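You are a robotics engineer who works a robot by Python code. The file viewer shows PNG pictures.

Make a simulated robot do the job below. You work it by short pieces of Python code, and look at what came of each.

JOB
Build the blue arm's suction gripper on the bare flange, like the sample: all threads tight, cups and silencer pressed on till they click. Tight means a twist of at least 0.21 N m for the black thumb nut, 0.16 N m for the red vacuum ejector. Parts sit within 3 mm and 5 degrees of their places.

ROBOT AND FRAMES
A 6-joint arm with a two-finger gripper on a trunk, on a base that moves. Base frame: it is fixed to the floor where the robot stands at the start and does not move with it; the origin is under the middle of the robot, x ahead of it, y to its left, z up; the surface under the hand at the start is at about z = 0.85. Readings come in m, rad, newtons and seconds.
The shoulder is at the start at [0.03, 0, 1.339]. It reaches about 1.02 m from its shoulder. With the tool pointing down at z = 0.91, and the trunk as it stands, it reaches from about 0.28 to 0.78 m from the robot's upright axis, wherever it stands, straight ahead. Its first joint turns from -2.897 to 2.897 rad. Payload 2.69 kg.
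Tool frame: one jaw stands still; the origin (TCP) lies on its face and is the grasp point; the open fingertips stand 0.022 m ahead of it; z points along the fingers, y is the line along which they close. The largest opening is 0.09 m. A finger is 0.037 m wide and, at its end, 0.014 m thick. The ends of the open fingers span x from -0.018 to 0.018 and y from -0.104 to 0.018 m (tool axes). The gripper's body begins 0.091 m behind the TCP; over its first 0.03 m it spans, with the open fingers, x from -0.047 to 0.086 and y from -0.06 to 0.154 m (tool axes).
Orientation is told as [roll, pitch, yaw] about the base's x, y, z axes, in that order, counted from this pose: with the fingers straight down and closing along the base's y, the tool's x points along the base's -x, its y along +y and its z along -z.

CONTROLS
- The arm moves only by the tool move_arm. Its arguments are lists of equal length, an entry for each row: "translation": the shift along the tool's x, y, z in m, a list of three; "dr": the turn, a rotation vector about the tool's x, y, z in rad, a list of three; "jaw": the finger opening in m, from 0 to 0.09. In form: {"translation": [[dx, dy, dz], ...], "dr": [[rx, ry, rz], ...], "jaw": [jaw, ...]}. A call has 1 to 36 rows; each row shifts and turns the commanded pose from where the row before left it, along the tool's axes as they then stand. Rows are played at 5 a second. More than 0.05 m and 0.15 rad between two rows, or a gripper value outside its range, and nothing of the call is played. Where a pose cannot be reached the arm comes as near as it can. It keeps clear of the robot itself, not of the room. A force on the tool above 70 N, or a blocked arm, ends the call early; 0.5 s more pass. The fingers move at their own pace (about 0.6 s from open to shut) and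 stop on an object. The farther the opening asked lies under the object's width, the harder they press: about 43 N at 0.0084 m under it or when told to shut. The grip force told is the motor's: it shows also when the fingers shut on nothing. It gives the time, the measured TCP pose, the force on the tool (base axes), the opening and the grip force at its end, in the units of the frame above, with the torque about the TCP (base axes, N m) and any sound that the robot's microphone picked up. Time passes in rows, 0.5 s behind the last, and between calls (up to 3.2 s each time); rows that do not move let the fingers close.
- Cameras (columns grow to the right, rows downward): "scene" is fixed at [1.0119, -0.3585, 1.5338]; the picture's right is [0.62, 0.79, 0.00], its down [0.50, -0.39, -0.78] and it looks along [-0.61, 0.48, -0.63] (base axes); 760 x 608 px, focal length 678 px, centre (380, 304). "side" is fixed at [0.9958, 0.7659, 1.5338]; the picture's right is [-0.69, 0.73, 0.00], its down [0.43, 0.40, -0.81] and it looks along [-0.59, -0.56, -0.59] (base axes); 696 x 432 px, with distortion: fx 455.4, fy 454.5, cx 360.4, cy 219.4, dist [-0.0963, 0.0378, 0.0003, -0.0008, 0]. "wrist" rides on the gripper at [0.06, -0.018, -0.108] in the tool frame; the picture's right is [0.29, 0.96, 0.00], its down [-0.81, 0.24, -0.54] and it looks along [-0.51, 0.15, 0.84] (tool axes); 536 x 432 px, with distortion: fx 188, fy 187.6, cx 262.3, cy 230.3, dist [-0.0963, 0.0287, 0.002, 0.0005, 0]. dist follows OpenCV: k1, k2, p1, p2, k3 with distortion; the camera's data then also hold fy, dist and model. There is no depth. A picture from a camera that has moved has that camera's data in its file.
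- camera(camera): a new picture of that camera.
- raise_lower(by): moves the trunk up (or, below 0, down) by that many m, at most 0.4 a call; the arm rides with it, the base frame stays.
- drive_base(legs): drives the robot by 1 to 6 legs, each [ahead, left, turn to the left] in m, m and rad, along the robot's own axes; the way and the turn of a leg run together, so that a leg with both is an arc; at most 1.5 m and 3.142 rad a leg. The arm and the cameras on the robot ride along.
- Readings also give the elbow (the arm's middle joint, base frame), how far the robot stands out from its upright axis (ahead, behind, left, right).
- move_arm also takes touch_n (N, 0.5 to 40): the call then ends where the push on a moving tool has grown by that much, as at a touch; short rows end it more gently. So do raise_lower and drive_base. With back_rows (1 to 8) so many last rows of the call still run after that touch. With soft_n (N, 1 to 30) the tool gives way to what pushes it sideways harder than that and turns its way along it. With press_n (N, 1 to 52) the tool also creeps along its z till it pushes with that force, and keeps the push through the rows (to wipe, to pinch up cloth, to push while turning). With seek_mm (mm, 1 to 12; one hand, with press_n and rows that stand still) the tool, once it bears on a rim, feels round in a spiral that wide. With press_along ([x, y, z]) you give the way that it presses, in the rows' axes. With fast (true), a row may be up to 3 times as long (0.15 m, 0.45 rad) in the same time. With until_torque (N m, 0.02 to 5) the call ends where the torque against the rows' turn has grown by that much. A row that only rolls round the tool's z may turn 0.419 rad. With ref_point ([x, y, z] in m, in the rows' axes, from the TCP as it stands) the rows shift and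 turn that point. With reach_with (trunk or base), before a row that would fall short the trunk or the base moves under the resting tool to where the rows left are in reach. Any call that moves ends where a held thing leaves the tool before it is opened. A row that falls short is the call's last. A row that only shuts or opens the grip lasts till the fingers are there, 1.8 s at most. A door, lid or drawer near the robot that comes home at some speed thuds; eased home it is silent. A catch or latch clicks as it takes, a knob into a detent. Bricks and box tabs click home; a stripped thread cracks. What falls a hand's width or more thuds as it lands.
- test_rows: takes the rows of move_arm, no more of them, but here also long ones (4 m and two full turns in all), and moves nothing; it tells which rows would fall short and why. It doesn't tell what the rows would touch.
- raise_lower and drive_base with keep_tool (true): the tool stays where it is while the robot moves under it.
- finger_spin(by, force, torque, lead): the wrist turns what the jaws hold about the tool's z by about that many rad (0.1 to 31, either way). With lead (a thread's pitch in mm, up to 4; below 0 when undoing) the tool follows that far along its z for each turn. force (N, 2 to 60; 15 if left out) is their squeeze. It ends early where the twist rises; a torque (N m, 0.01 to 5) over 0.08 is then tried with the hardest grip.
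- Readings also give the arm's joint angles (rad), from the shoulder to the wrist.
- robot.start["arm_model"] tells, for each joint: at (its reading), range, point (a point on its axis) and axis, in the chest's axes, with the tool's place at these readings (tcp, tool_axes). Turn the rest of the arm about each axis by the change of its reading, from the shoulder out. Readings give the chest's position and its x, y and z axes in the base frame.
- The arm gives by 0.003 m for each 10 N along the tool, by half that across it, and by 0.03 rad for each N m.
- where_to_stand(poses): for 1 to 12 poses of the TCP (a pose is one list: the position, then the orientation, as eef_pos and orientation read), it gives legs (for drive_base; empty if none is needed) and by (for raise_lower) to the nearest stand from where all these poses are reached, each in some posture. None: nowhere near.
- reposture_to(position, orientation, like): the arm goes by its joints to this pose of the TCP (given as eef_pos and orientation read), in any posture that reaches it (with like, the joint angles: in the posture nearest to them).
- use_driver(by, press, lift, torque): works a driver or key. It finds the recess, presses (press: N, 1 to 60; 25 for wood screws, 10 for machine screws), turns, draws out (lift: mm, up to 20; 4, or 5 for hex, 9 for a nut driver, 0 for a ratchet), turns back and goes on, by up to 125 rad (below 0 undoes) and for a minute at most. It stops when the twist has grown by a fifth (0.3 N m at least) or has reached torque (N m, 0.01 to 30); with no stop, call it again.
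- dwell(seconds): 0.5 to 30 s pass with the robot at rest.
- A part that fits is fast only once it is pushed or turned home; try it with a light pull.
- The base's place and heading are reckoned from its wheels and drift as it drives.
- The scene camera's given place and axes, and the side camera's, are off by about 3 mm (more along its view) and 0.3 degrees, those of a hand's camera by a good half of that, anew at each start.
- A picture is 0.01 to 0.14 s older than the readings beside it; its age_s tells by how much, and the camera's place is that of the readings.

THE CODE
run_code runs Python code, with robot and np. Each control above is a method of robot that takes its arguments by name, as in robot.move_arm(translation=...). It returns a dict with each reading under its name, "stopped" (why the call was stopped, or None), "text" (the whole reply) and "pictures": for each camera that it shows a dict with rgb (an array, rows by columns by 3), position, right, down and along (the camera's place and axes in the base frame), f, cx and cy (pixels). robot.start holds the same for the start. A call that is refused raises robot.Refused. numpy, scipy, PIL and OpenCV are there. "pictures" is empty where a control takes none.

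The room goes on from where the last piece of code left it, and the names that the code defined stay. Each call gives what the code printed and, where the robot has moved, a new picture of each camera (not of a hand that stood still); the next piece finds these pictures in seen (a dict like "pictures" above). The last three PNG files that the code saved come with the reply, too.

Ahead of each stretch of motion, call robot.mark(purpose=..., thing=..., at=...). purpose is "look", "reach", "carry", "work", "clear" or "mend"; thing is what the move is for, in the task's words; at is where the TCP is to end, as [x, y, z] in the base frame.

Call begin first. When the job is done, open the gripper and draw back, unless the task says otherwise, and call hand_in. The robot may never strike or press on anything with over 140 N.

Request:
begin()

```text
The code runs in /workdir/runs/start0.
time: 0.0
eef_pos: [0.4445, -0.1992, 1.2178]
orientation: [0.001, 0.002, 0.0]
wrist_force: [0.1, -0.1, 0.5]
wrist_torque: [0.01, -0.02, -0.01]
opening: 0.0901
grasp_force: 0.0
joint angles: [0.449, 0.346, 0.0, 2.054, 0.0, 0.742, -0.449]
elbow: [0.1875, -0.0776, 1.7047]
trunk travel left (down, up): [-0.407, 0.133]
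robot x, y, heading: [-0.0013, 0.0008, -0.0]
stands out: [0.507, 0.27, 0.27, 0.306]
chest position: [0.0031, -0.0011, 1.3379]
chest axes: [[1.0, 0.0, -0.0024], [0.0, 1.0, 0.001], [0.0024, -0.001, 1.0]]
at 0 s; pictures: scene, wrist, side
```

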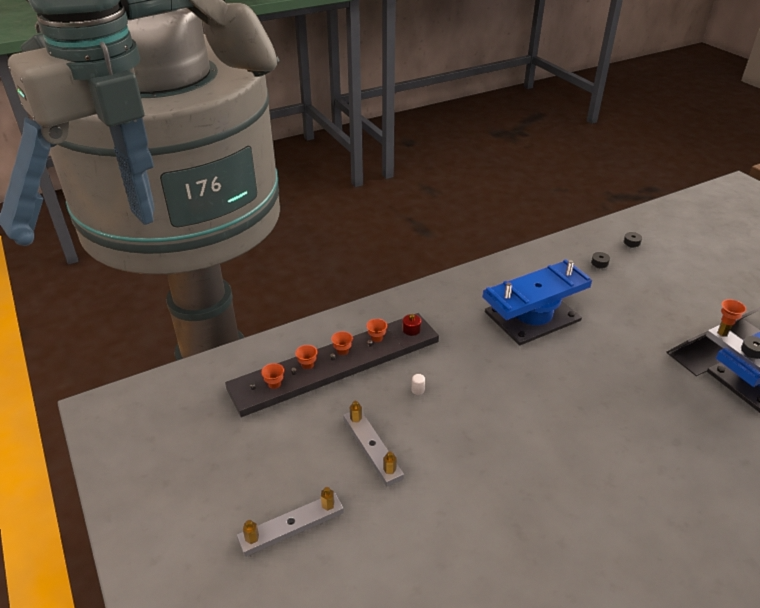

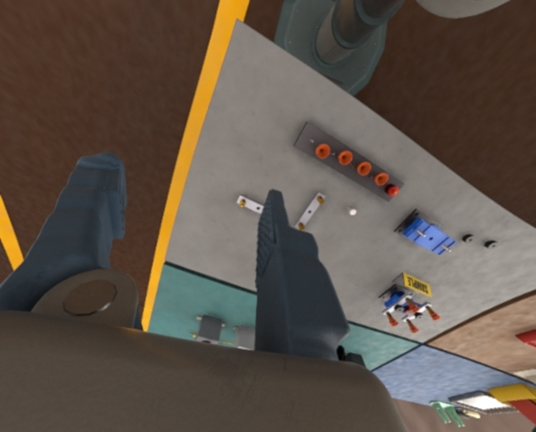

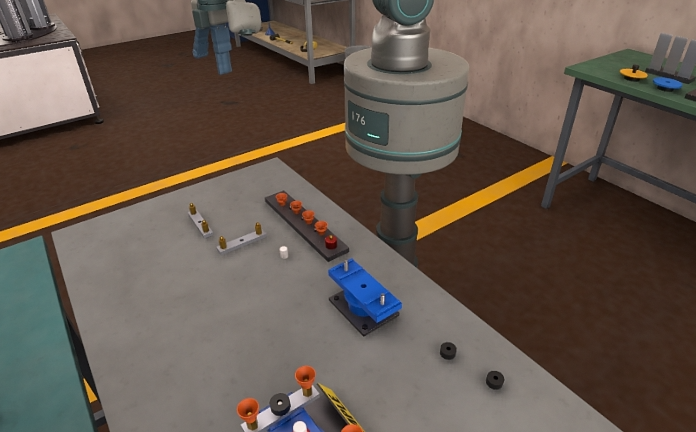

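```python
from PIL import Image
import cv2
print(robot.start.keys())
print(robot.start['arm_model'])
P=robot.start['pictures']
for k,v in P.items():
    print(k,{a:(b if a!='rgb' else b.shape) for a,b in v.items()})
def crop(pic,x0,y0,x1,y1,s,name):
    im=pic['rgb'] if isinstance(pic,dict) else pic
    c=Image.fromarray(im[y0:y1,x0:x1]).resize(((x1-x0)*s,(y1-y0)*s),Image.BICUBIC); c.save(name)
crop(P['scene'],460,210,760,430,4,'a.png')
crop(P['side'],200,230,520,432,4,'b.png')
crop(P['wrist'],340,180,520,350,6,'c.png')
```

```text
dict_keys(['stopped', 'text', 'time', 'eef_pos', 'orientation', 'wrist_force', 'wrist_torque', 'opening', 'grasp_force', 'joint angles', 'elbow', 'trunk travel left (down, up)', 'robot x, y, heading', 'stands out', 'chest position', 'chest axes', 'pictures', 'arm_model'])
{'at': [0.44785, 0.3454, 0.0, 2.05408, 0.00087, 0.74089, -0.44855], 'range': [[-2.86234, 2.86234], [-1.46608, 2.05949], [0.0, 0.0], [0.03491, 2.56563], [-2.86234, 2.86234], [-2.00713, 2.00713], [-3.00197, 3.00197]], 'point': [[0.0272, 0.0011, -0.1724], [0.0268, 0.0013, 0.0007], [0.0636, -0.0164, 0.1153], [0.1832, -0.0739, 0.3694], [0.2826, -0.1217, 0.3081], [0.4382, -0.1964, 0.121], [0.4384, -0.1964, 0.051]], 'axis': [[0.0024, -0.001, -1.0], [0.4331, 0.9014, 0.0002], [0.0, 0.0, 0.0], [0.4331, 0.9014, 0.0002], [0.611, -0.2934, -0.7353], [0.4336, 0.9011, 0.0007], [0.0037, -0.001, -1.0]], 'slides': [False, False, False, False, False, False, False], 'tcp': [0.4391, -0.1966, -0.117], 'tool_axes': [[-1.0, -0.0001, -0.0037], [-0.0001, 1.0, -0.001], [0.0037, -0.001, -1.0]]}
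scene {'position': array([ 1.0119, -0.3585,  1.5338]), 'right': array([0.6158, 0.7879, 0.    ]), 'down': array([ 0.4963, -0.3879, -0.7767]), 'along': array([-0.612 ,  0.4782, -0.6299]), 'f': 678.0, 'cx': 380.0, 'cy': 304.0, 'age_s': 0.106, 'rgb': (608, 760, 3)}
wrist {'position': array([ 0.3856, -0.2185,  1.3252]), 'right': array([-2.872e-01,  9.579e-01,  9.000e-04]), 'down': array([0.8082, 0.2418, 0.5369]), 'along': array([ 0.514 ,  0.1549, -0.8437]), 'f': 188.0, 'cx': 262.3, 'cy': 230.3, 'fy': 187.6, 'dist': array([-0.0963,  0.0287,  0.002 ,  0.0005,  0.    ]), 'model': 'radial', 'age_s': 0.128, 'rgb': (432, 536, 3)}
side {'position': array([0.9958, 0.7659, 1.5338]), 'right': array([-0.687 ,  0.7266,  0.    ]), 'down': array([ 0.4279,  0.4046, -0.8082]), 'along': array([-0.5873, -0.5553, -0.5889]), 'f': 455.4, 'cx': 360.4, 'cy': 219.4, 'fy': 454.5, 'dist': array([-0.0963,  0.0378,  0.0003, -0.0008,  0.    ]), 'model': 'radial', 'age_s': 0.13, 'rgb': (432, 696, 3)}
at 0 s; pictures: a.png, b.png, c.png
```

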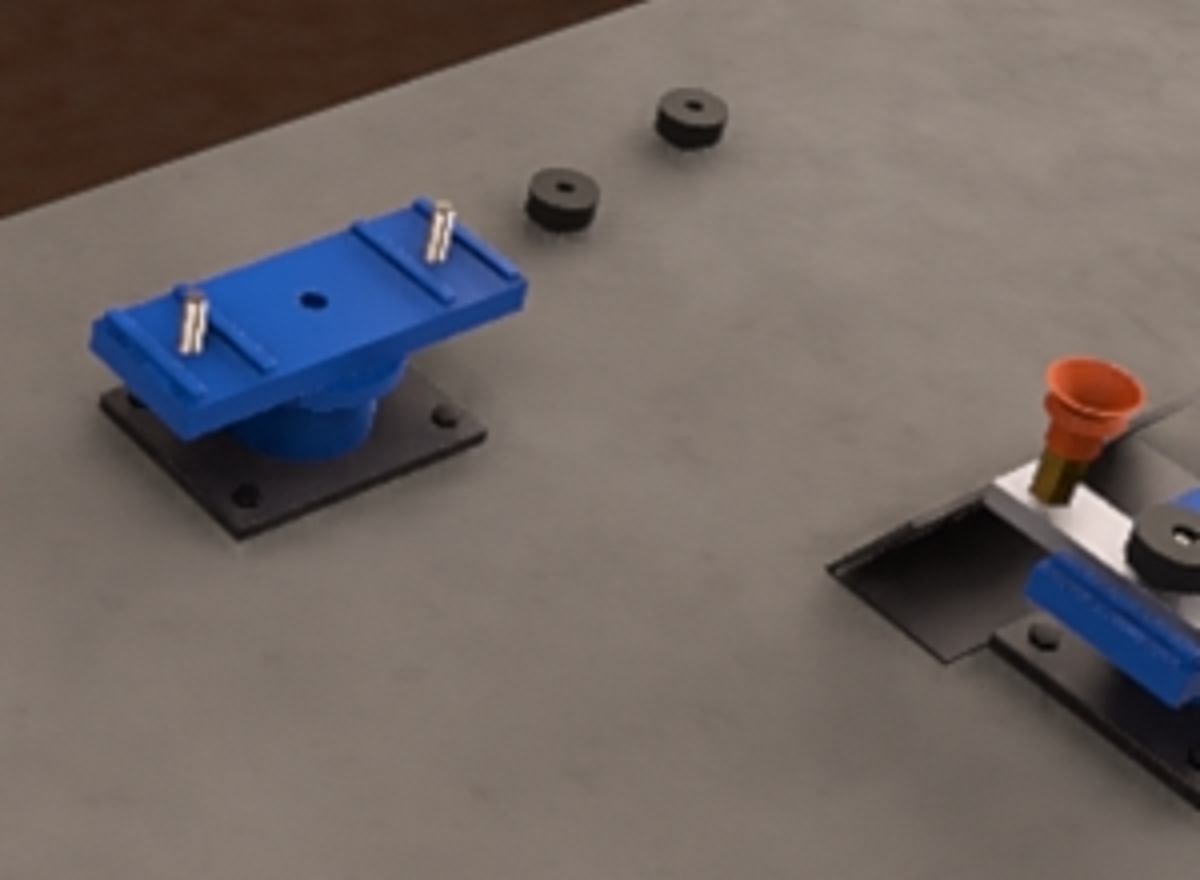

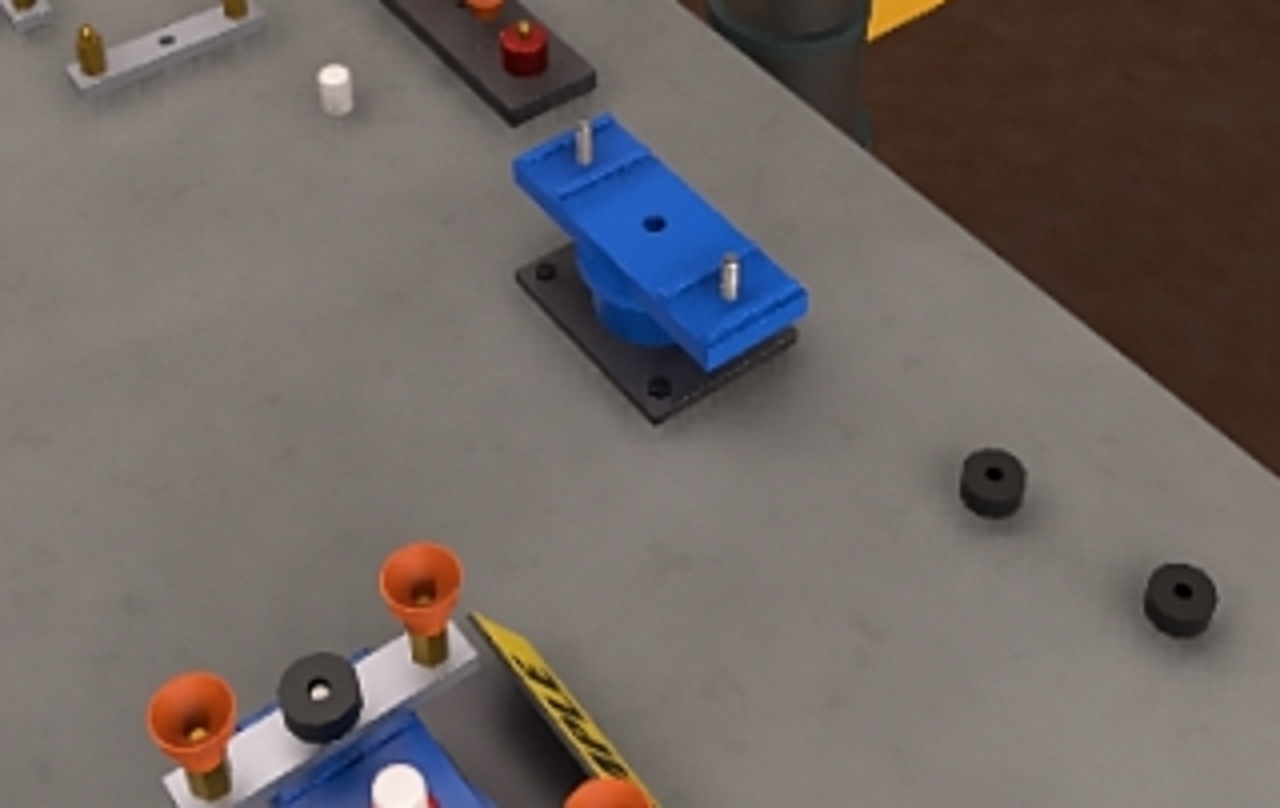

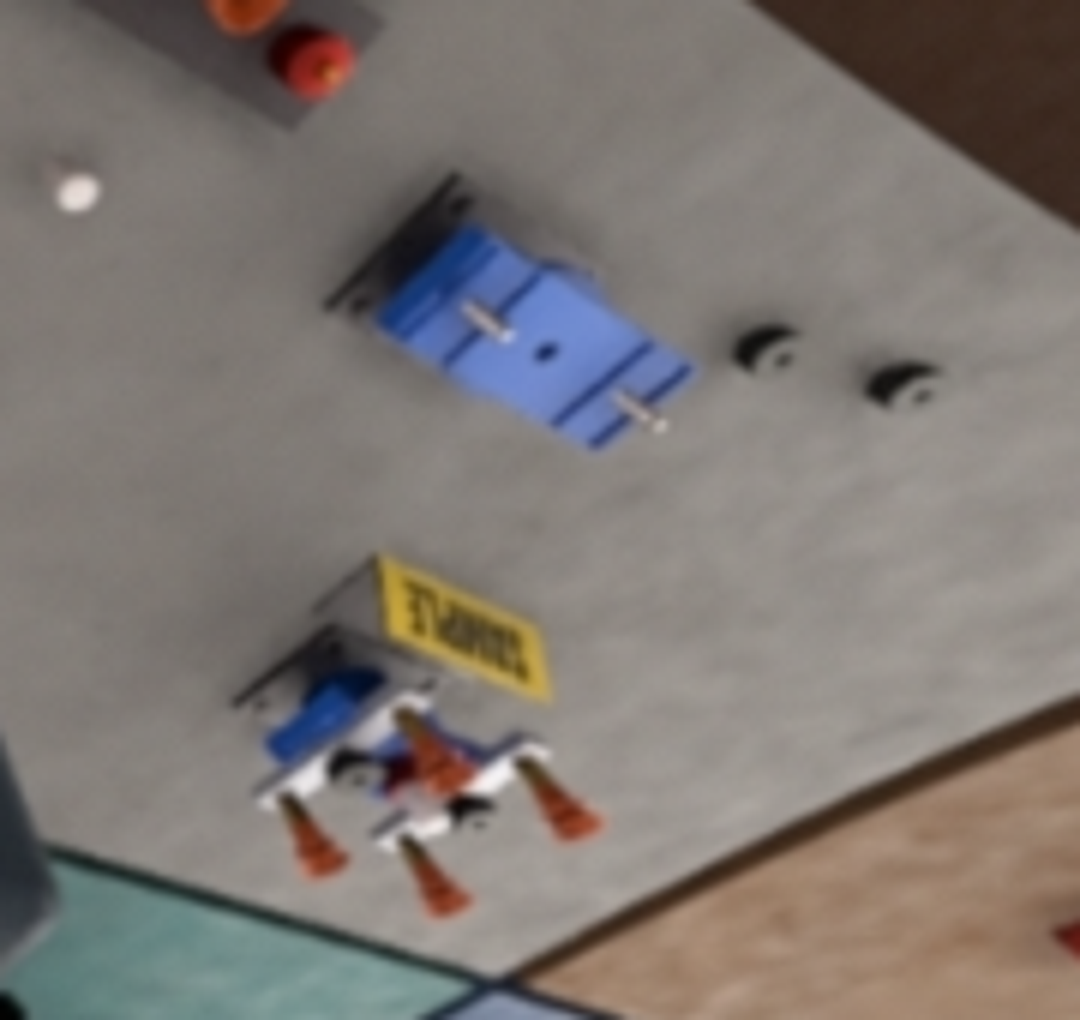

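```python
def avg(cam,n=6):
    ims=[];p=None
    for i in range(n):
        p=robot.camera(camera=cam)['pictures'][cam]; ims.append(p['rgb'].astype(float))
    p=dict(p); p['rgb']=np.clip(np.mean(ims,0)+.5,0,255).astype(np.uint8); return p
r=robot.camera(camera='scene'); print(r['text'])
S0=avg('scene'); D0=avg('side'); W0=avg('wrist')
print(robot.camera(camera='scene')['text'])
crop(S0,215,295,455,425,5,'a.png')
crop(S0,225,365,445,565,5,'b.png')
crop(D0,175,180,365,275,7,'c.png')
```

```text
taken
taken
at 0 s; pictures: a.png, b.png, c.png
```

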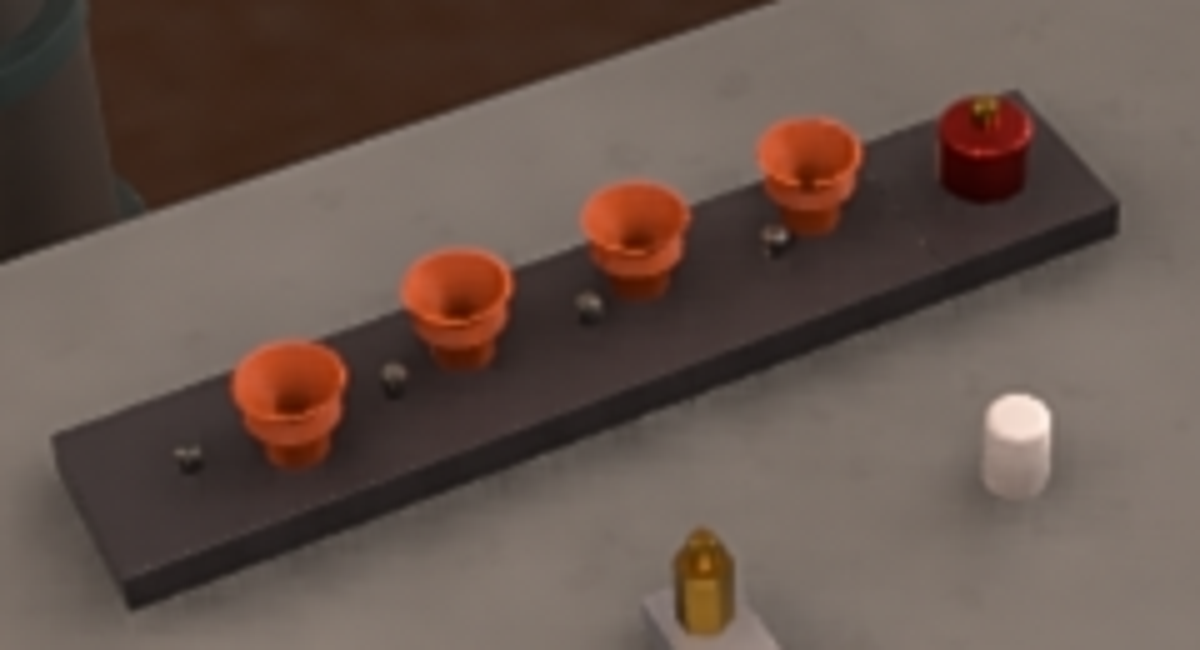

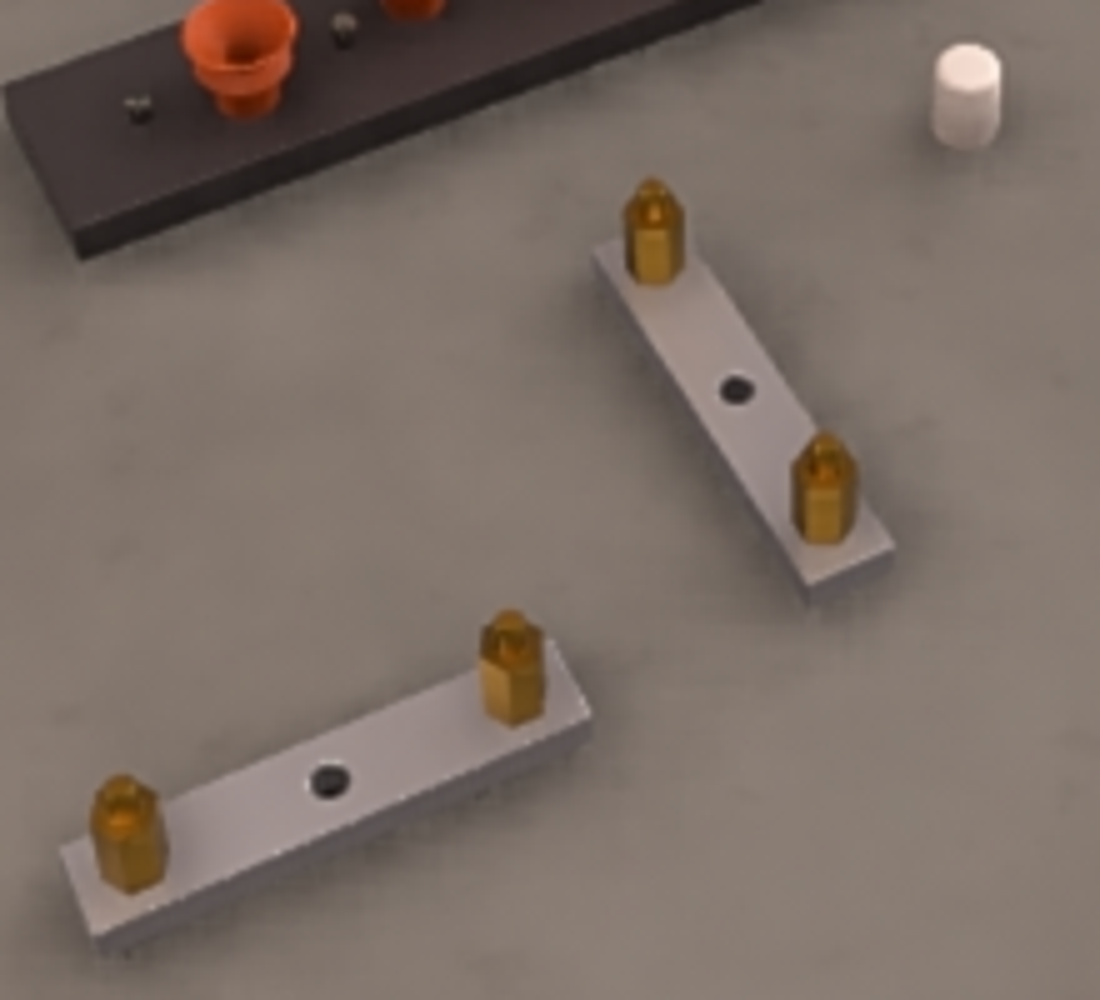

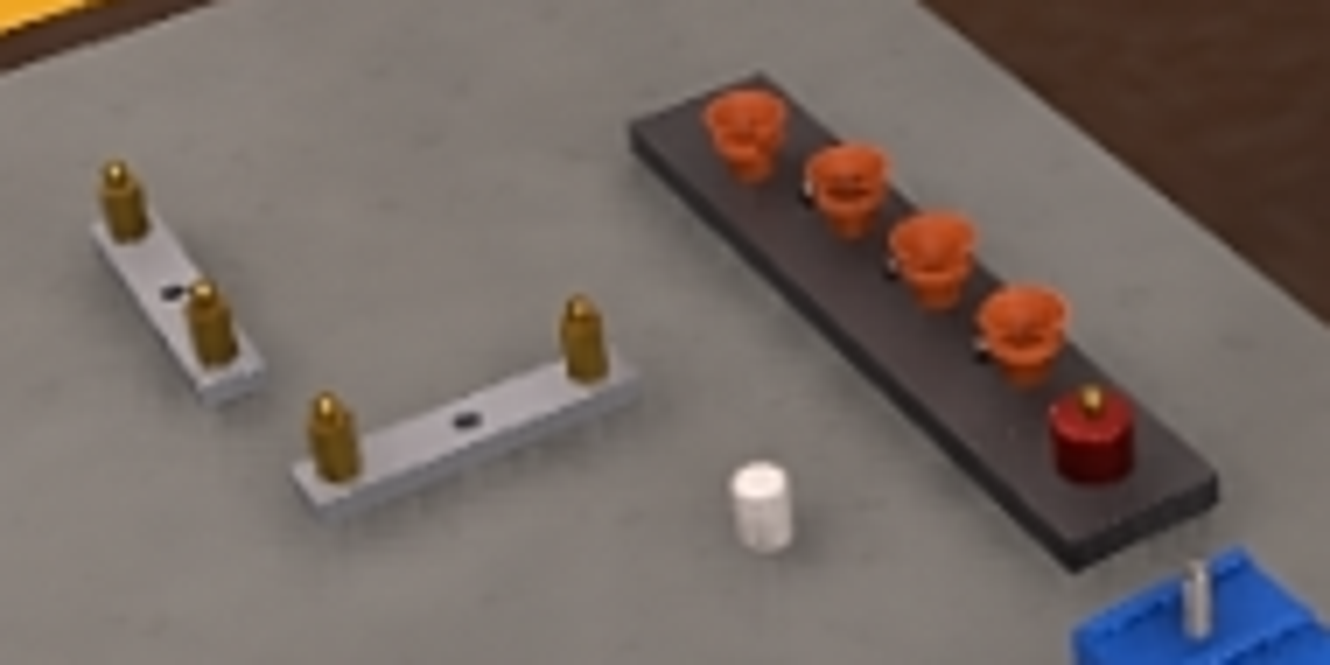

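```python
from PIL import ImageDraw
from scipy.spatial.transform import Rotation as Rot
from scipy.optimize import least_squares
def Kof(p): return np.array([[p['f'],0,p['cx']],[0,p.get('fy',p['f']),p['cy']],[0,0,1.]])
def Dof(p): return np.array(p.get('dist',np.zeros(5)),float)
def Rof(p):
    M=np.array([p['right'],p['down'],p['along']]); u,s,vt=np.linalg.svd(M); return u@vt
def proj(p,X):
    X=np.atleast_2d(np.array(X,float)); c=(X-p['position'])@Rof(p).T
    x=c[:,0]/c[:,2];y=c[:,1]/c[:,2];k1,k2,p1,p2,k3=Dof(p);r2=x*x+y*y
    g=1+k1*r2+k2*r2**2+k3*r2**3
    xd=x*g+2*p1*x*y+p2*(r2+2*x*x); yd=y*g+p1*(r2+2*y*y)+2*p2*x*y
    K=Kof(p); return np.c_[K[0,0]*xd+K[0,2],K[1,1]*yd+K[1,2]]
def ray(p,uv):
    n=cv2.undistortPointsIter(np.array(uv,float).reshape(1,1,2),Kof(p),Dof(p),None,None,(cv2.TERM_CRITERIA_COUNT|cv2.TERM_CRITERIA_EPS,100,1e-9)).ravel()
    d=Rof(p).T@np.array([n[0],n[1],1]); return d/np.linalg.norm(d)
def onz(p,uv,z):
    d=ray(p,uv); return p['position']+d*(z-p['position'][2])/d[2]
def tri(obs):
    A=np.zeros((3,3));b=np.zeros(3)
    for p,uv in obs:
        d=ray(p,uv);M=np.eye(3)-np.outer(d,d);A+=M;b+=M@p['position']
    X=np.linalg.solve(A,b); return X,[np.round(proj(p,X)[0]-uv,1) for p,uv in obs]
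def zoom(pic,cx,cy,h,s,pts=None,gain=1,w=None):
    # pixel centres at integer coords ; ticks each 5 px
    im=pic['rgb'] if isinstance(pic,dict) else pic
    w=w or h
    x0=int(round(cx))-w;y0=int(round(cy))-h
    I=Image.fromarray(np.clip(im*float(gain),0,255).astype(np.uint8)).crop((x0,y0,x0+2*w,y0+2*h)).resize((2*w*s,2*h*s),Image.BICUBIC)
    d=ImageDraw.Draw(I)
    st=5 if s>=10 else (10 if s>=4 else 20)
    for x in range(x0,x0+2*w):
        if x%st==0: X=(x-x0+.5)*s; d.line([X,0,X,6],fill='yellow'); d.text((X-8,8),str(x),fill='yellow')
    for y in range(y0,y0+2*h):
        if y%st==0: Y=(y-y0+.5)*s; d.line([0,Y,6,Y],fill='yellow'); d.text((8,Y-5),str(y),fill='yellow')
    for x in range(x0,x0+2*w):
        for y in range(y0,y0+2*h):
            if x%st==0 and y%st==0: d.point(((x-x0+.5)*s,(y-y0+.5)*s),fill='yellow')
    if pts is not None:
        for u,v in pts:
            X=(u-x0+.5)*s;Y=(v-y0+.5)*s; d.ellipse([X-1,Y-1,X+1,Y+1],fill='lime')
    return I
def sheet(ims,cols,name):
    w=max(i.width for i in ims);h=max(i.height for i in ims);rows=(len(ims)+cols-1)//cols
    S=Image.new('RGB',(w*cols,h*rows))
    for k,i in enumerate(ims): S.paste(i,((k%cols)*w,(k//cols)*h))
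    S.save(name)
np.set_printoptions(precision=4,suppress=True)
def u(x,y,x0,y0,s): return (x0+x/s-.5,y0+y/s-.5)
sa=lambda x,y:u(x,y,460,210,4); db=lambda x,y:u(x,y,200,230,4); wc=lambda x,y:u(x,y,340,180,6)
s1=lambda x,y:u(x,y,215,295,5); s2=lambda x,y:u(x,y,225,365,5); d1=lambda x,y:u(x,y,175,180,7)
F={'hole':(sa(313,300),db(654,223),wc(546,352)),
'stud1top':(sa(196,297),db(584,124),wc(508,335)),
'stud1bot':(sa(191,350),db(585,161),wc(468,310)),
'stud2top':(sa(443,205),db(731,258),wc(660,425)),
'stud2bot':(sa(435,259),db(729,295),wc(620,398)),
'nut1':(sa(565,187),db(994,473),wc(785,358)),
'nut2':(sa(694,105),db(1183,591),wc(922,394)),
'barAhole':(s2(737,389),d1(467,420)),
'barBhole':(s2(329,780),d1(173,292)),
'barA_n':(s2(652,187),d1(578,303)),
'barA_f':(s2(825,442),d1(326,400)),
'barB_r':(s2(121,784),d1(114,168)),
'barB_l':(s2(511,619),d1(204,288)),
'sil':(s1(1018,416),d1(761,480),wc(78,192)),
'ej':(s1(986,104),d1(1092,392),wc(330,72)),
'cup1':(s1(290,380),d1(745,112)),
'cup2':(s1(457,286),d1(847,169)),
'cup3':(s1(636,217),d1(933,237)),
'cup4':(s1(810,151),d1(1023,314)),
'basecorner':(sa(240,540),db(656,425)),
}
del F['basecorner']
for k,v in F.items():
    print(k,*tri(list(zip([S0,D0],v[:2]))), *(tri(list(zip([S0,D0,W0],v))) if len(v)>2 else ()))
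```

```text
hole [0.5224 0.3289 0.9101] [array([1.7, 2.8]), array([ 1.3, -2.1])] [0.5234 0.3284 0.9104] [array([2. , 3.1]), array([ 0.8, -2.1]), array([ 0.5, -0.2])]
stud1top [0.5128 0.2714 0.9332] [array([1.6, 2.7]), array([ 1.2, -1.9])] [0.5136 0.2713 0.9339] [array([2. , 2.6]), array([ 0.9, -2. ]), array([ 0.1, -0.3])]
stud1bot [0.5135 0.2721 0.9089] [array([1.5, 2.5]), array([ 1.1, -1.8])] [0.5151 0.2718 0.9099] [array([2.3, 2.6]), array([ 0.5, -1.9]), array([ 0.4, -0.5])]
stud2top [0.5318 0.3865 0.9335] [array([1.9, 3. ]), array([ 1.5, -2.5])] [0.5329 0.3861 0.9341] [array([2.4, 3.1]), array([ 1. , -2.5]), array([ 0.4, -0.3])]
stud2bot [0.5328 0.3867 0.9092] [array([1.7, 2.6]), array([ 1.4, -2.2])] [0.5342 0.3866 0.9104] [array([2.5, 2.4]), array([ 0.8, -2.3]), array([ 0.2, -0.4])]
nut1 [0.501  0.5216 0.8662] [array([1.8, 2.8]), array([ 1.6, -2.7])] [0.5018 0.5212 0.8665] [array([2.1, 3. ]), array([ 1.2, -2.6]), array([ 0.5, -0.1])]
nut2 [0.4969 0.618  0.866 ] [array([2., 3.]), array([ 1.9, -3.2])] [0.4981 0.6174 0.8662] [array([2.3, 3.3]), array([ 1.2, -3.1]), array([ 0.8, -0.2])]
barAhole [ 0.5721 -0.0252  0.8575] [array([1.6, 2.6]), array([ 1. , -1.3])]
barBhole [ 0.6037 -0.1662  0.8573] [array([1.6, 2.7]), array([ 0.9, -1.1])]
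barA_n [ 0.5263 -0.0172  0.8872] [array([1.6, 2.7]), array([ 0.9, -1.4])]
barA_f [ 0.6172 -0.0332  0.8875] [array([1.7, 2.7]), array([ 1. , -1.3])]
barB_r [ 0.5952 -0.2107  0.8872] [array([1.7, 2.9]), array([ 0.9, -1.1])]
barB_l [ 0.6117 -0.1199  0.8867] [array([1.6, 2.7]), array([ 0.9, -1.1])]
sil [0.5309 0.0861 0.8703] [array([1.6, 2.7]), array([ 1. , -1.5])] [0.5315 0.0857 0.8705] [array([1.7, 2.9]), array([ 0.7, -1.6]), array([ 0.3, -0.2])]
ej [0.4409 0.1493 0.8896] [array([1.3, 2.3]), array([ 0.9, -1.4])] [0.4417 0.1489 0.8898] [array([1.4, 2.6]), array([ 0.5, -1.4]), array([ 0.4, -0.2])]
cup1 [ 0.4112 -0.0707  0.8869] [array([1.2, 2.3]), array([ 0.7, -1.2])]
cup2 [ 0.4081 -0.0148  0.8862] [array([1.4, 2.7]), array([ 0.8, -1.4])]
cup3 [0.4154 0.0409 0.8865] [array([1.3, 2.5]), array([ 0.8, -1.4])]
cup4 [0.4238 0.0973 0.8864] [array([1.5, 2.7]), array([ 0.9, -1.6])]
at 0 s; pictures: none, as the robot has not moved
```

```python
def Rtool(o): return Rot.from_euler('xyz',o).as_matrix()@np.diag([-1,1,-1.])
st=robot.start
R0=Rtool(st['orientation']); p0=np.array(st['eef_pos']); print(st['eef_pos'],st['orientation'],R0)
tp=np.array([[0,0,0],[0,0,.022],[0,-.09,.022],[0,-.09,0],[.018,0,.022],[-.018,0,.022],[0,0,-.091],[0,.018,.022],[0,-.104,.022]])
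wp=p0+tp@R0.T
zoom(S0,90,150,110,5,proj(S0,wp),1.5,w=90).save('a.png')
zoom(D0,222,45,45,10,proj(D0,wp),1.5).save('b.png')
zoom(W0,190,250,130,3,proj(W0,wp),2,w=190).save('c.png')
print((W0['position']-p0)@R0, Rof(W0)@R0)
```

```text
[0.4445, -0.1992, 1.2178] [0.001, 0.002, 0.0] [[-1.     0.    -0.002]
 [ 0.     1.     0.001]
 [ 0.002  0.001 -1.   ]]
[ 0.0591 -0.0192 -0.1073] [[ 0.2872  0.9579  0.0006]
 [-0.8072  0.2424 -0.5382]
 [-0.5157  0.1541  0.8428]]
at 0 s; pictures: a.png, b.png, c.png
```

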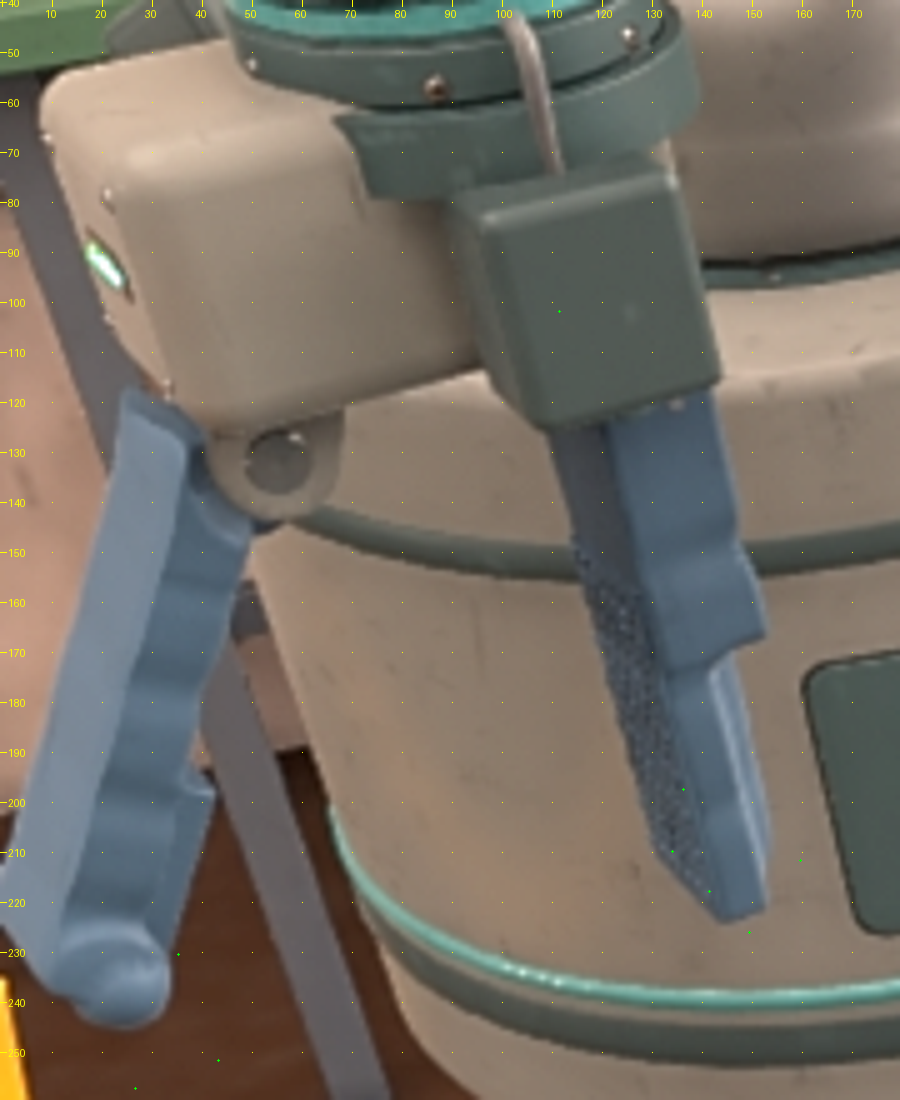

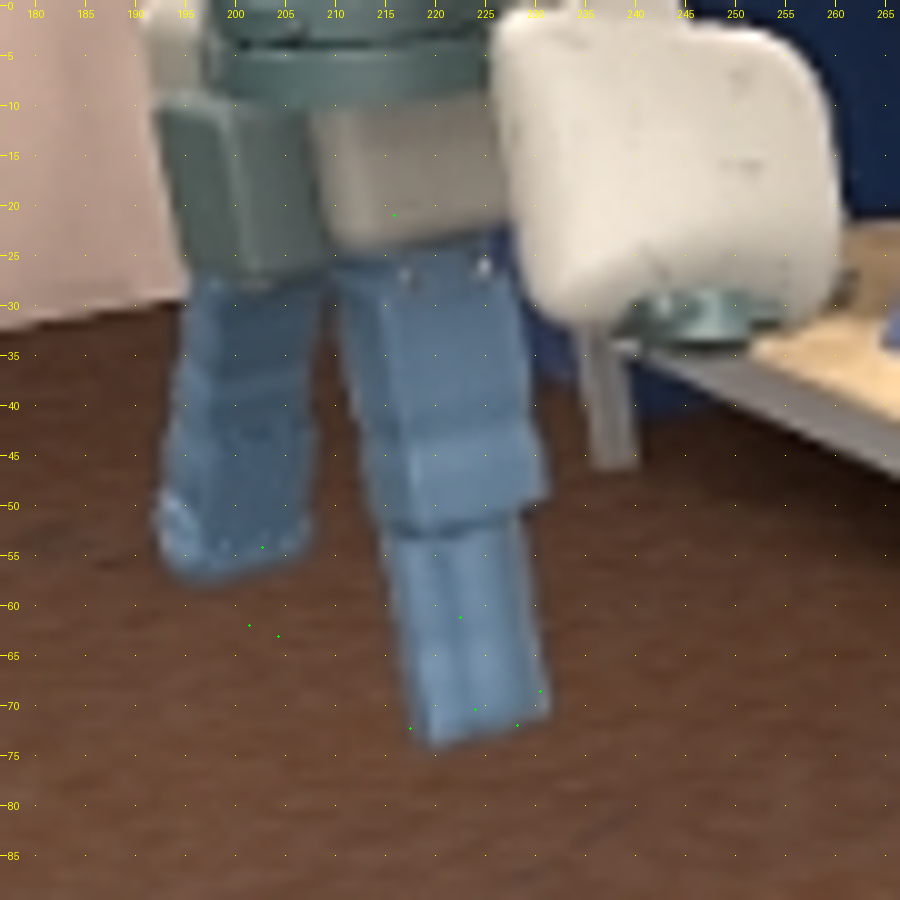

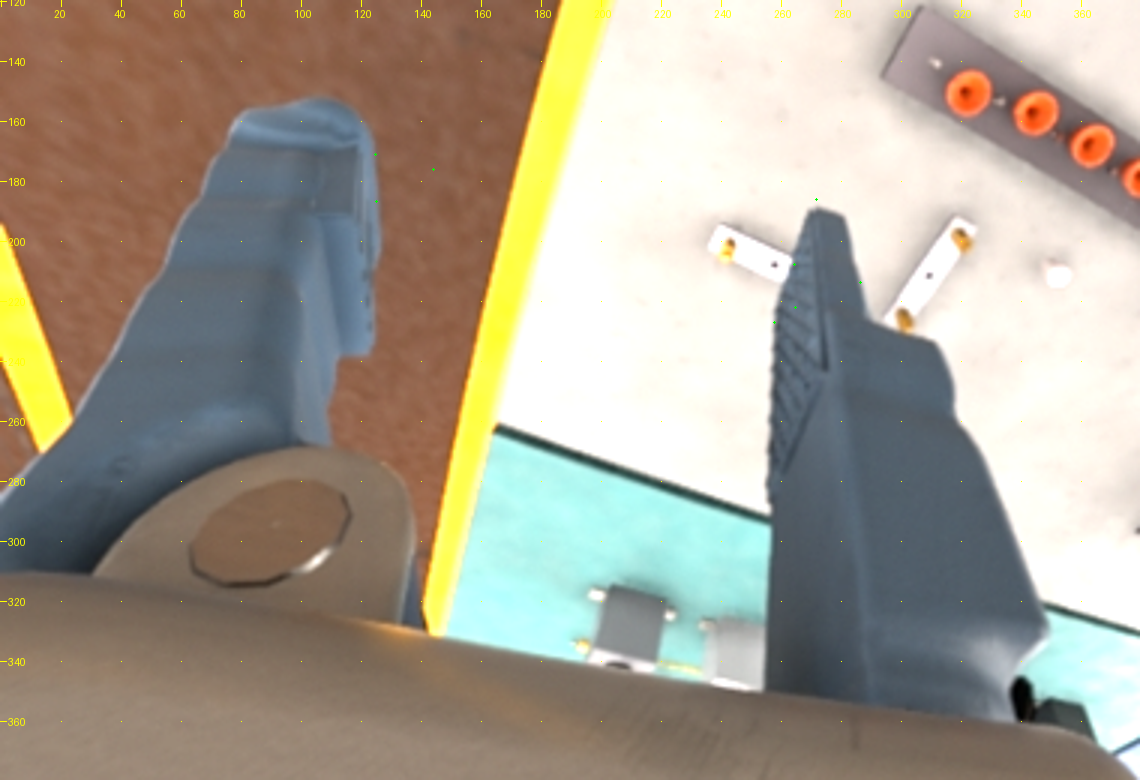

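```python
poses=[[.497,.63,.875,0,0,0],[.50,.53,.875,0,0,0],[.41,-.07,.89,0,0,1.43],[.60,-.166,.873,0,0,1.39],[.53,.39,1.0,0,0,-.16],[.44,.15,.885,0,0,0]]
print(robot.where_to_stand(poses=poses)['text'])
for q in poses:
    t=(np.array(q[:3])-p0)@R0
    print(robot.test_rows(translation=[t.tolist()],dr=[[0,0,-q[5]]],jaw=[.04])['text'])
print(W0['position'],P['wrist']['position'])
sheet([zoom(S0,273,376,20,12,gain=1.4),zoom(S0,412,325,20,12,gain=1.8),zoom(S0,600,260,20,12,gain=2),zoom(S0,730,318,20,12,gain=1.4),zoom(D0,305,382,20,12,gain=1.4),zoom(D0,280,405,20,12,gain=1.6)],3,'a.png')
```

```text
legs: [[0.15, 0.15, 0.0]]
by: 0.0
would fall short: row 1 (row 1: the arm is stretched; short by 0.038 m and 0.0 rad; the last pose is in reach with the trunk moved by -0.2 m; with reach_with the robot looks for a place from which the rows are in reach)
every row is in reach
every row is in reach
every row is in reach
every row is in reach
every row is in reach
[ 0.3856 -0.2185  1.3252] [ 0.3856 -0.2185  1.3252]
at 0 s; pictures: scene, wrist, side, a.png
```

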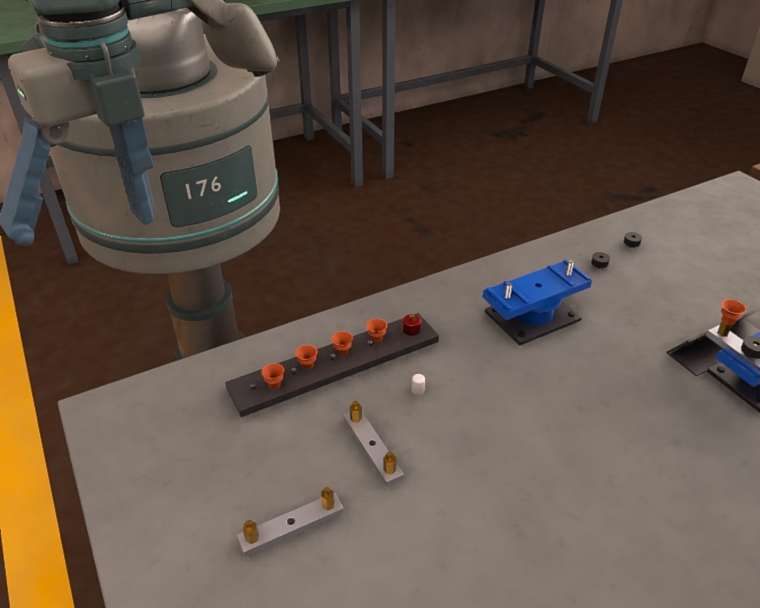

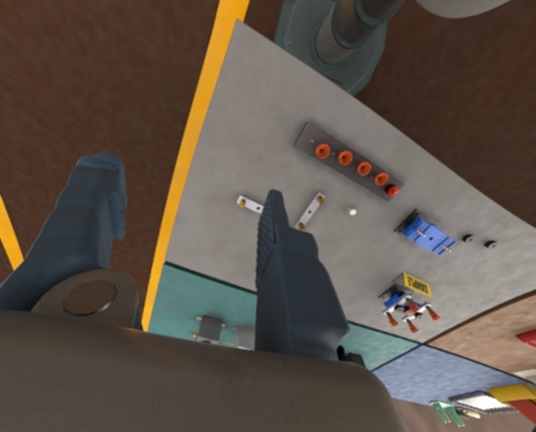

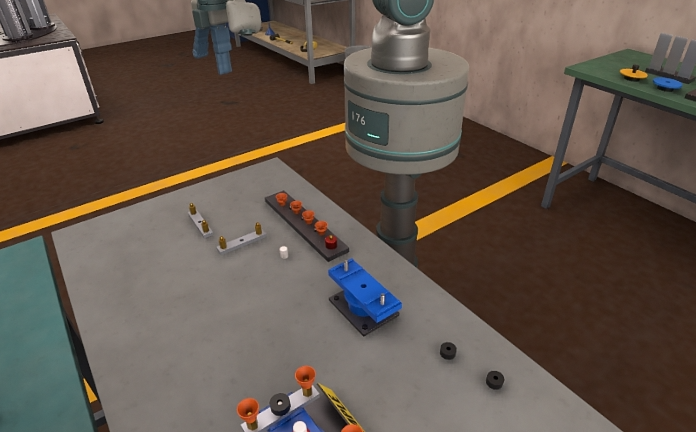

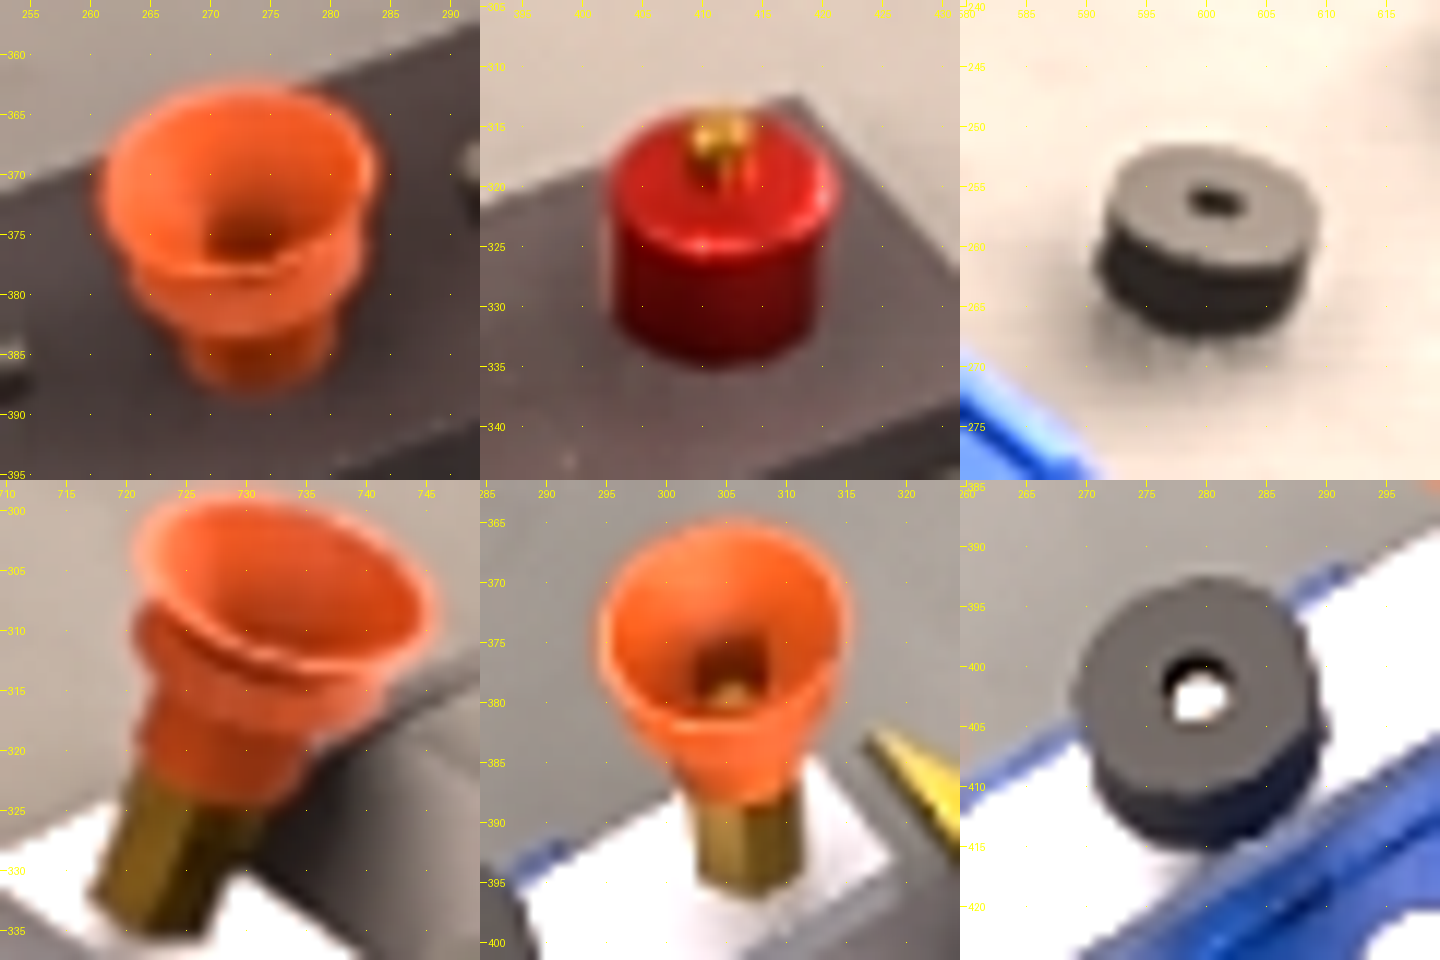

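```python
last=dict(robot.start)
LOG=[]
def upd(r,show=True):
    global last
    last=r; LOG.append({k:v for k,v in r.items() if k!='pictures'})
    if show:
        skip=('elbow','trunk travel','robot x','stands out','chest')
        print(' | '.join(l for l in r['text'].split('\n') if not l.startswith(skip)))
    return r
def pose(): return np.array(last['eef_pos']),Rtool(last['orientation'])
def Ryaw(y): return Rtool([0,0,y])
def rows_from(ps,Rs,p,R):
    T=[];D=[]
    for q,Q in zip(ps,Rs):
        T.append((R.T@(q-p)).tolist()); D.append(Rot.from_matrix(R.T@Q).as_rotvec().tolist()); p,R=q,Q
    return T,D
JAW=0.09
def plan(wps,yaw=None,jaw=None,v=0.042,w=0.135,rad=0.04,turn=(0,1),jw=(0,1),rp=(0,0),minrows=2):
    p,R=pose(); o=np.array(last['orientation'],float)
    if yaw is None: yaw=o[2]
    o1=np.array([rp[0],rp[1],yaw])
    W=[p]+[np.array(q,float) for q in wps]
    pts=[W[0]]
    for i in range(1,len(W)-1):
        a,b,c=W[i-1],W[i],W[i+1]
        la,lc=np.linalg.norm(b-a),np.linalg.norm(c-b)
        A=b+(a-b)*min(rad/la,.5);C=b+(c-b)*min(rad/lc,.5)
        pts+=list(np.linspace(pts[-1],A,40)[1:])
        pts+=[(1-t)**2*A+2*t*(1-t)*b+t*t*C for t in np.linspace(0,1,30)[1:]]
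    pts+=list(np.linspace(pts[-1],W[-1],60)[1:]); pts=np.array(pts)
    L=np.r_[0,np.cumsum(np.linalg.norm(np.diff(pts,axis=0),axis=1)+1e-9)]; f=L/L[-1]
    g=np.clip((f-turn[0])/(turn[1]-turn[0]),0,1)
    ang=np.linalg.norm(o1-o)
    cost=np.r_[0,np.cumsum(np.maximum(np.diff(L)/v,np.diff(g)*ang/w))]
    for n in range(minrows,80):
        k=np.arange(n); sp=np.minimum(1,np.minimum((k+1)/2.5,(n-k)/3.5))
        if sp.sum()>=cost[-1]: break
    c=np.cumsum(sp)/sp.sum()*cost[-1]
    ps=np.c_[[np.interp(c,cost,pts[:,j]) for j in range(3)]].T
    gs=np.interp(c,cost,g); fs=np.interp(c,cost,f)
    Rs=[Rtool(o+(o1-o)*x) for x in gs]
    T,D=rows_from(ps,Rs,p,R)
    J=[JAW if (jaw is None or x<jw[0]) else jaw for x in fs]
    return dict(translation=T,dr=D,jaw=[float(j) for j in J])
def go(wps,yaw=None,jaw=None,extra={},**kw):
    global JAW
    a=plan(wps,yaw,jaw,**kw)
    r=robot.move_arm(**a,**extra); JAW=a['jaw'][-1]
    upd(r); print('   rows',len(a['jaw']),'err mm',(np.array(r['eef_pos'])-np.array(wps[-1]))*1000)
    return r
SH={}
def shot(name,n=4):
    d={c:avg(c,n) for c in ('wrist','scene','side')}
    d['p'],d['R']=pose(); d['open']=last['opening']; SH[name]=d
    w=d['wrist']; print(name,'cam in tool',(w['position']-d['p'])@d['R'],(Rof(w)@d['R'])[2])
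    return d
SH['start']=dict(wrist=W0,scene=S0,side=D0,p=p0,R=R0,open=.09)
print(onz(S0,(60,402),.85),onz(S0,(740,172),.85))
robot.mark(purpose='reach',thing='red vacuum ejector',at=[0.425,0.15,0.96])
r=upd(robot.drive_base(legs=[[0,0.17,0]])); print(r['robot x, y, heading'])
shot('s1')
```

```text
[ 0.2463 -0.3122  0.85  ] [0.4667 1.0301 0.85  ]
time: 1.6 | eef_pos: [0.4459, -0.0283, 1.2167] | orientation: [0.002, 0.002, -0.002] | wrist_force: [0.3, 0.5, -0.5] | wrist_torque: [0.0, 0.01, -0.01] | opening: 0.0901 | grasp_force: 0.2 | joint angles: [0.449, 0.346, 0.0, 2.054, 0.0, 0.742, -0.449]
[-0.0014, 0.1745, -0.0]
s1 cam in tool [ 0.0594 -0.0181 -0.1082] [-0.5144  0.156   0.8433]
at 2 s; pictures: scene, wrist, side
```

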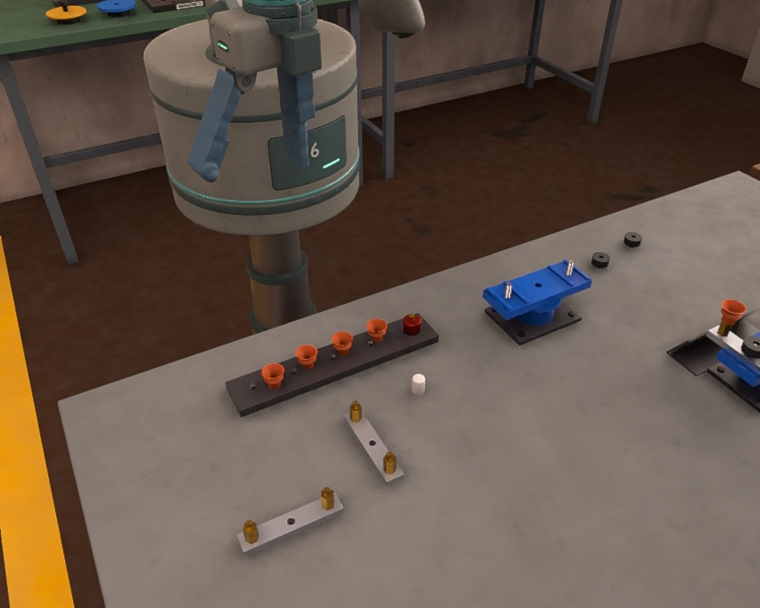

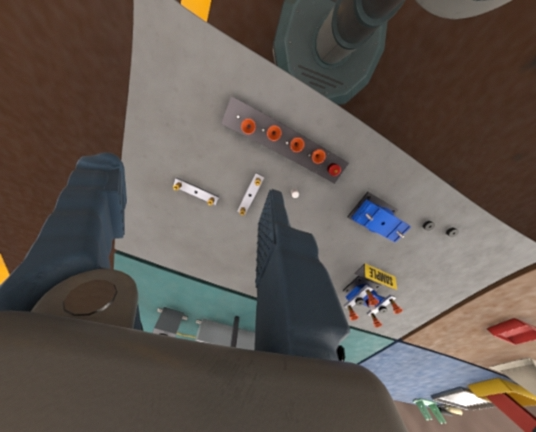

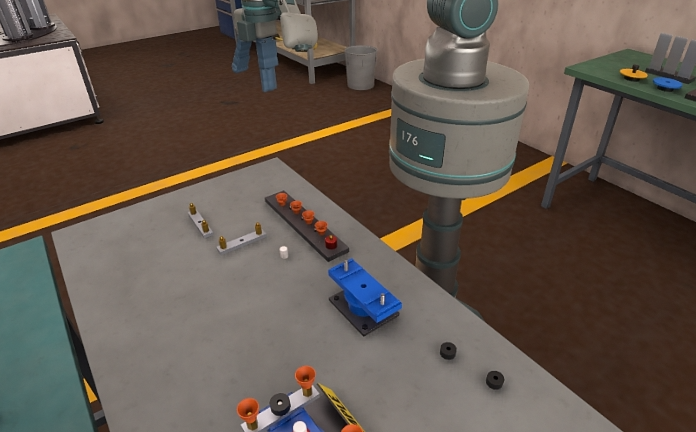

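```python
for k in SH: print(k,SH[k]['wrist']['position'],Rof(SH[k]['wrist']).ravel())
print(last['chest position'],last['chest axes'])
robot.mark(purpose='reach',thing='red vacuum ejector',at=[0.425,0.152,0.955])
go([[0.425,0.152,1.02],[0.425,0.152,0.955]],yaw=1.43,jaw=0.034,rad=0.06,turn=(0,.9))
shot('ej_pre'); print(last['chest position'],last['chest axes'])
```

```text
start [ 0.3856 -0.2185  1.3252] [-0.2872  0.9579  0.0009  0.8083  0.2418  0.5369  0.514   0.1549 -0.8437]
s1 [ 0.3867 -0.0465  1.325 ] [-0.286   0.9582  0.004   0.8093  0.2394  0.5364  0.513   0.1566 -0.844 ]
[0.0043, 0.1691, 1.3376] [[1.0, -0.0014, -0.0025], [0.0015, 1.0, 0.0023], [0.0024, -0.0023, 1.0]]
time: 5.4 | eef_pos: [0.4244, 0.1532, 0.9563] | orientation: [-0.004, 0.0, 1.431] | wrist_force: [0.2, -0.2, 0.0] | wrist_torque: [0.0, -0.01, -0.01] | opening: 0.0338 | grasp_force: 0.1 | joint angles: [0.047, 0.874, 0.0, 2.232, 0.01, 0.028, -1.492] | joints allow a turn about the tool's z of: [4.712, -1.92]
   rows 14 err mm [-0.6  1.2  1.3]
ej_pre cam in tool [ 0.0595 -0.0184 -0.1093] [-0.5133  0.1545  0.8442]
[0.0069, 0.1718, 1.3378] [[1.0, -0.0015, -0.0031], [0.0015, 1.0, 0.0001], [0.0031, -0.0001, 1.0]]
at 5 s; pictures: scene, wrist, side
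```

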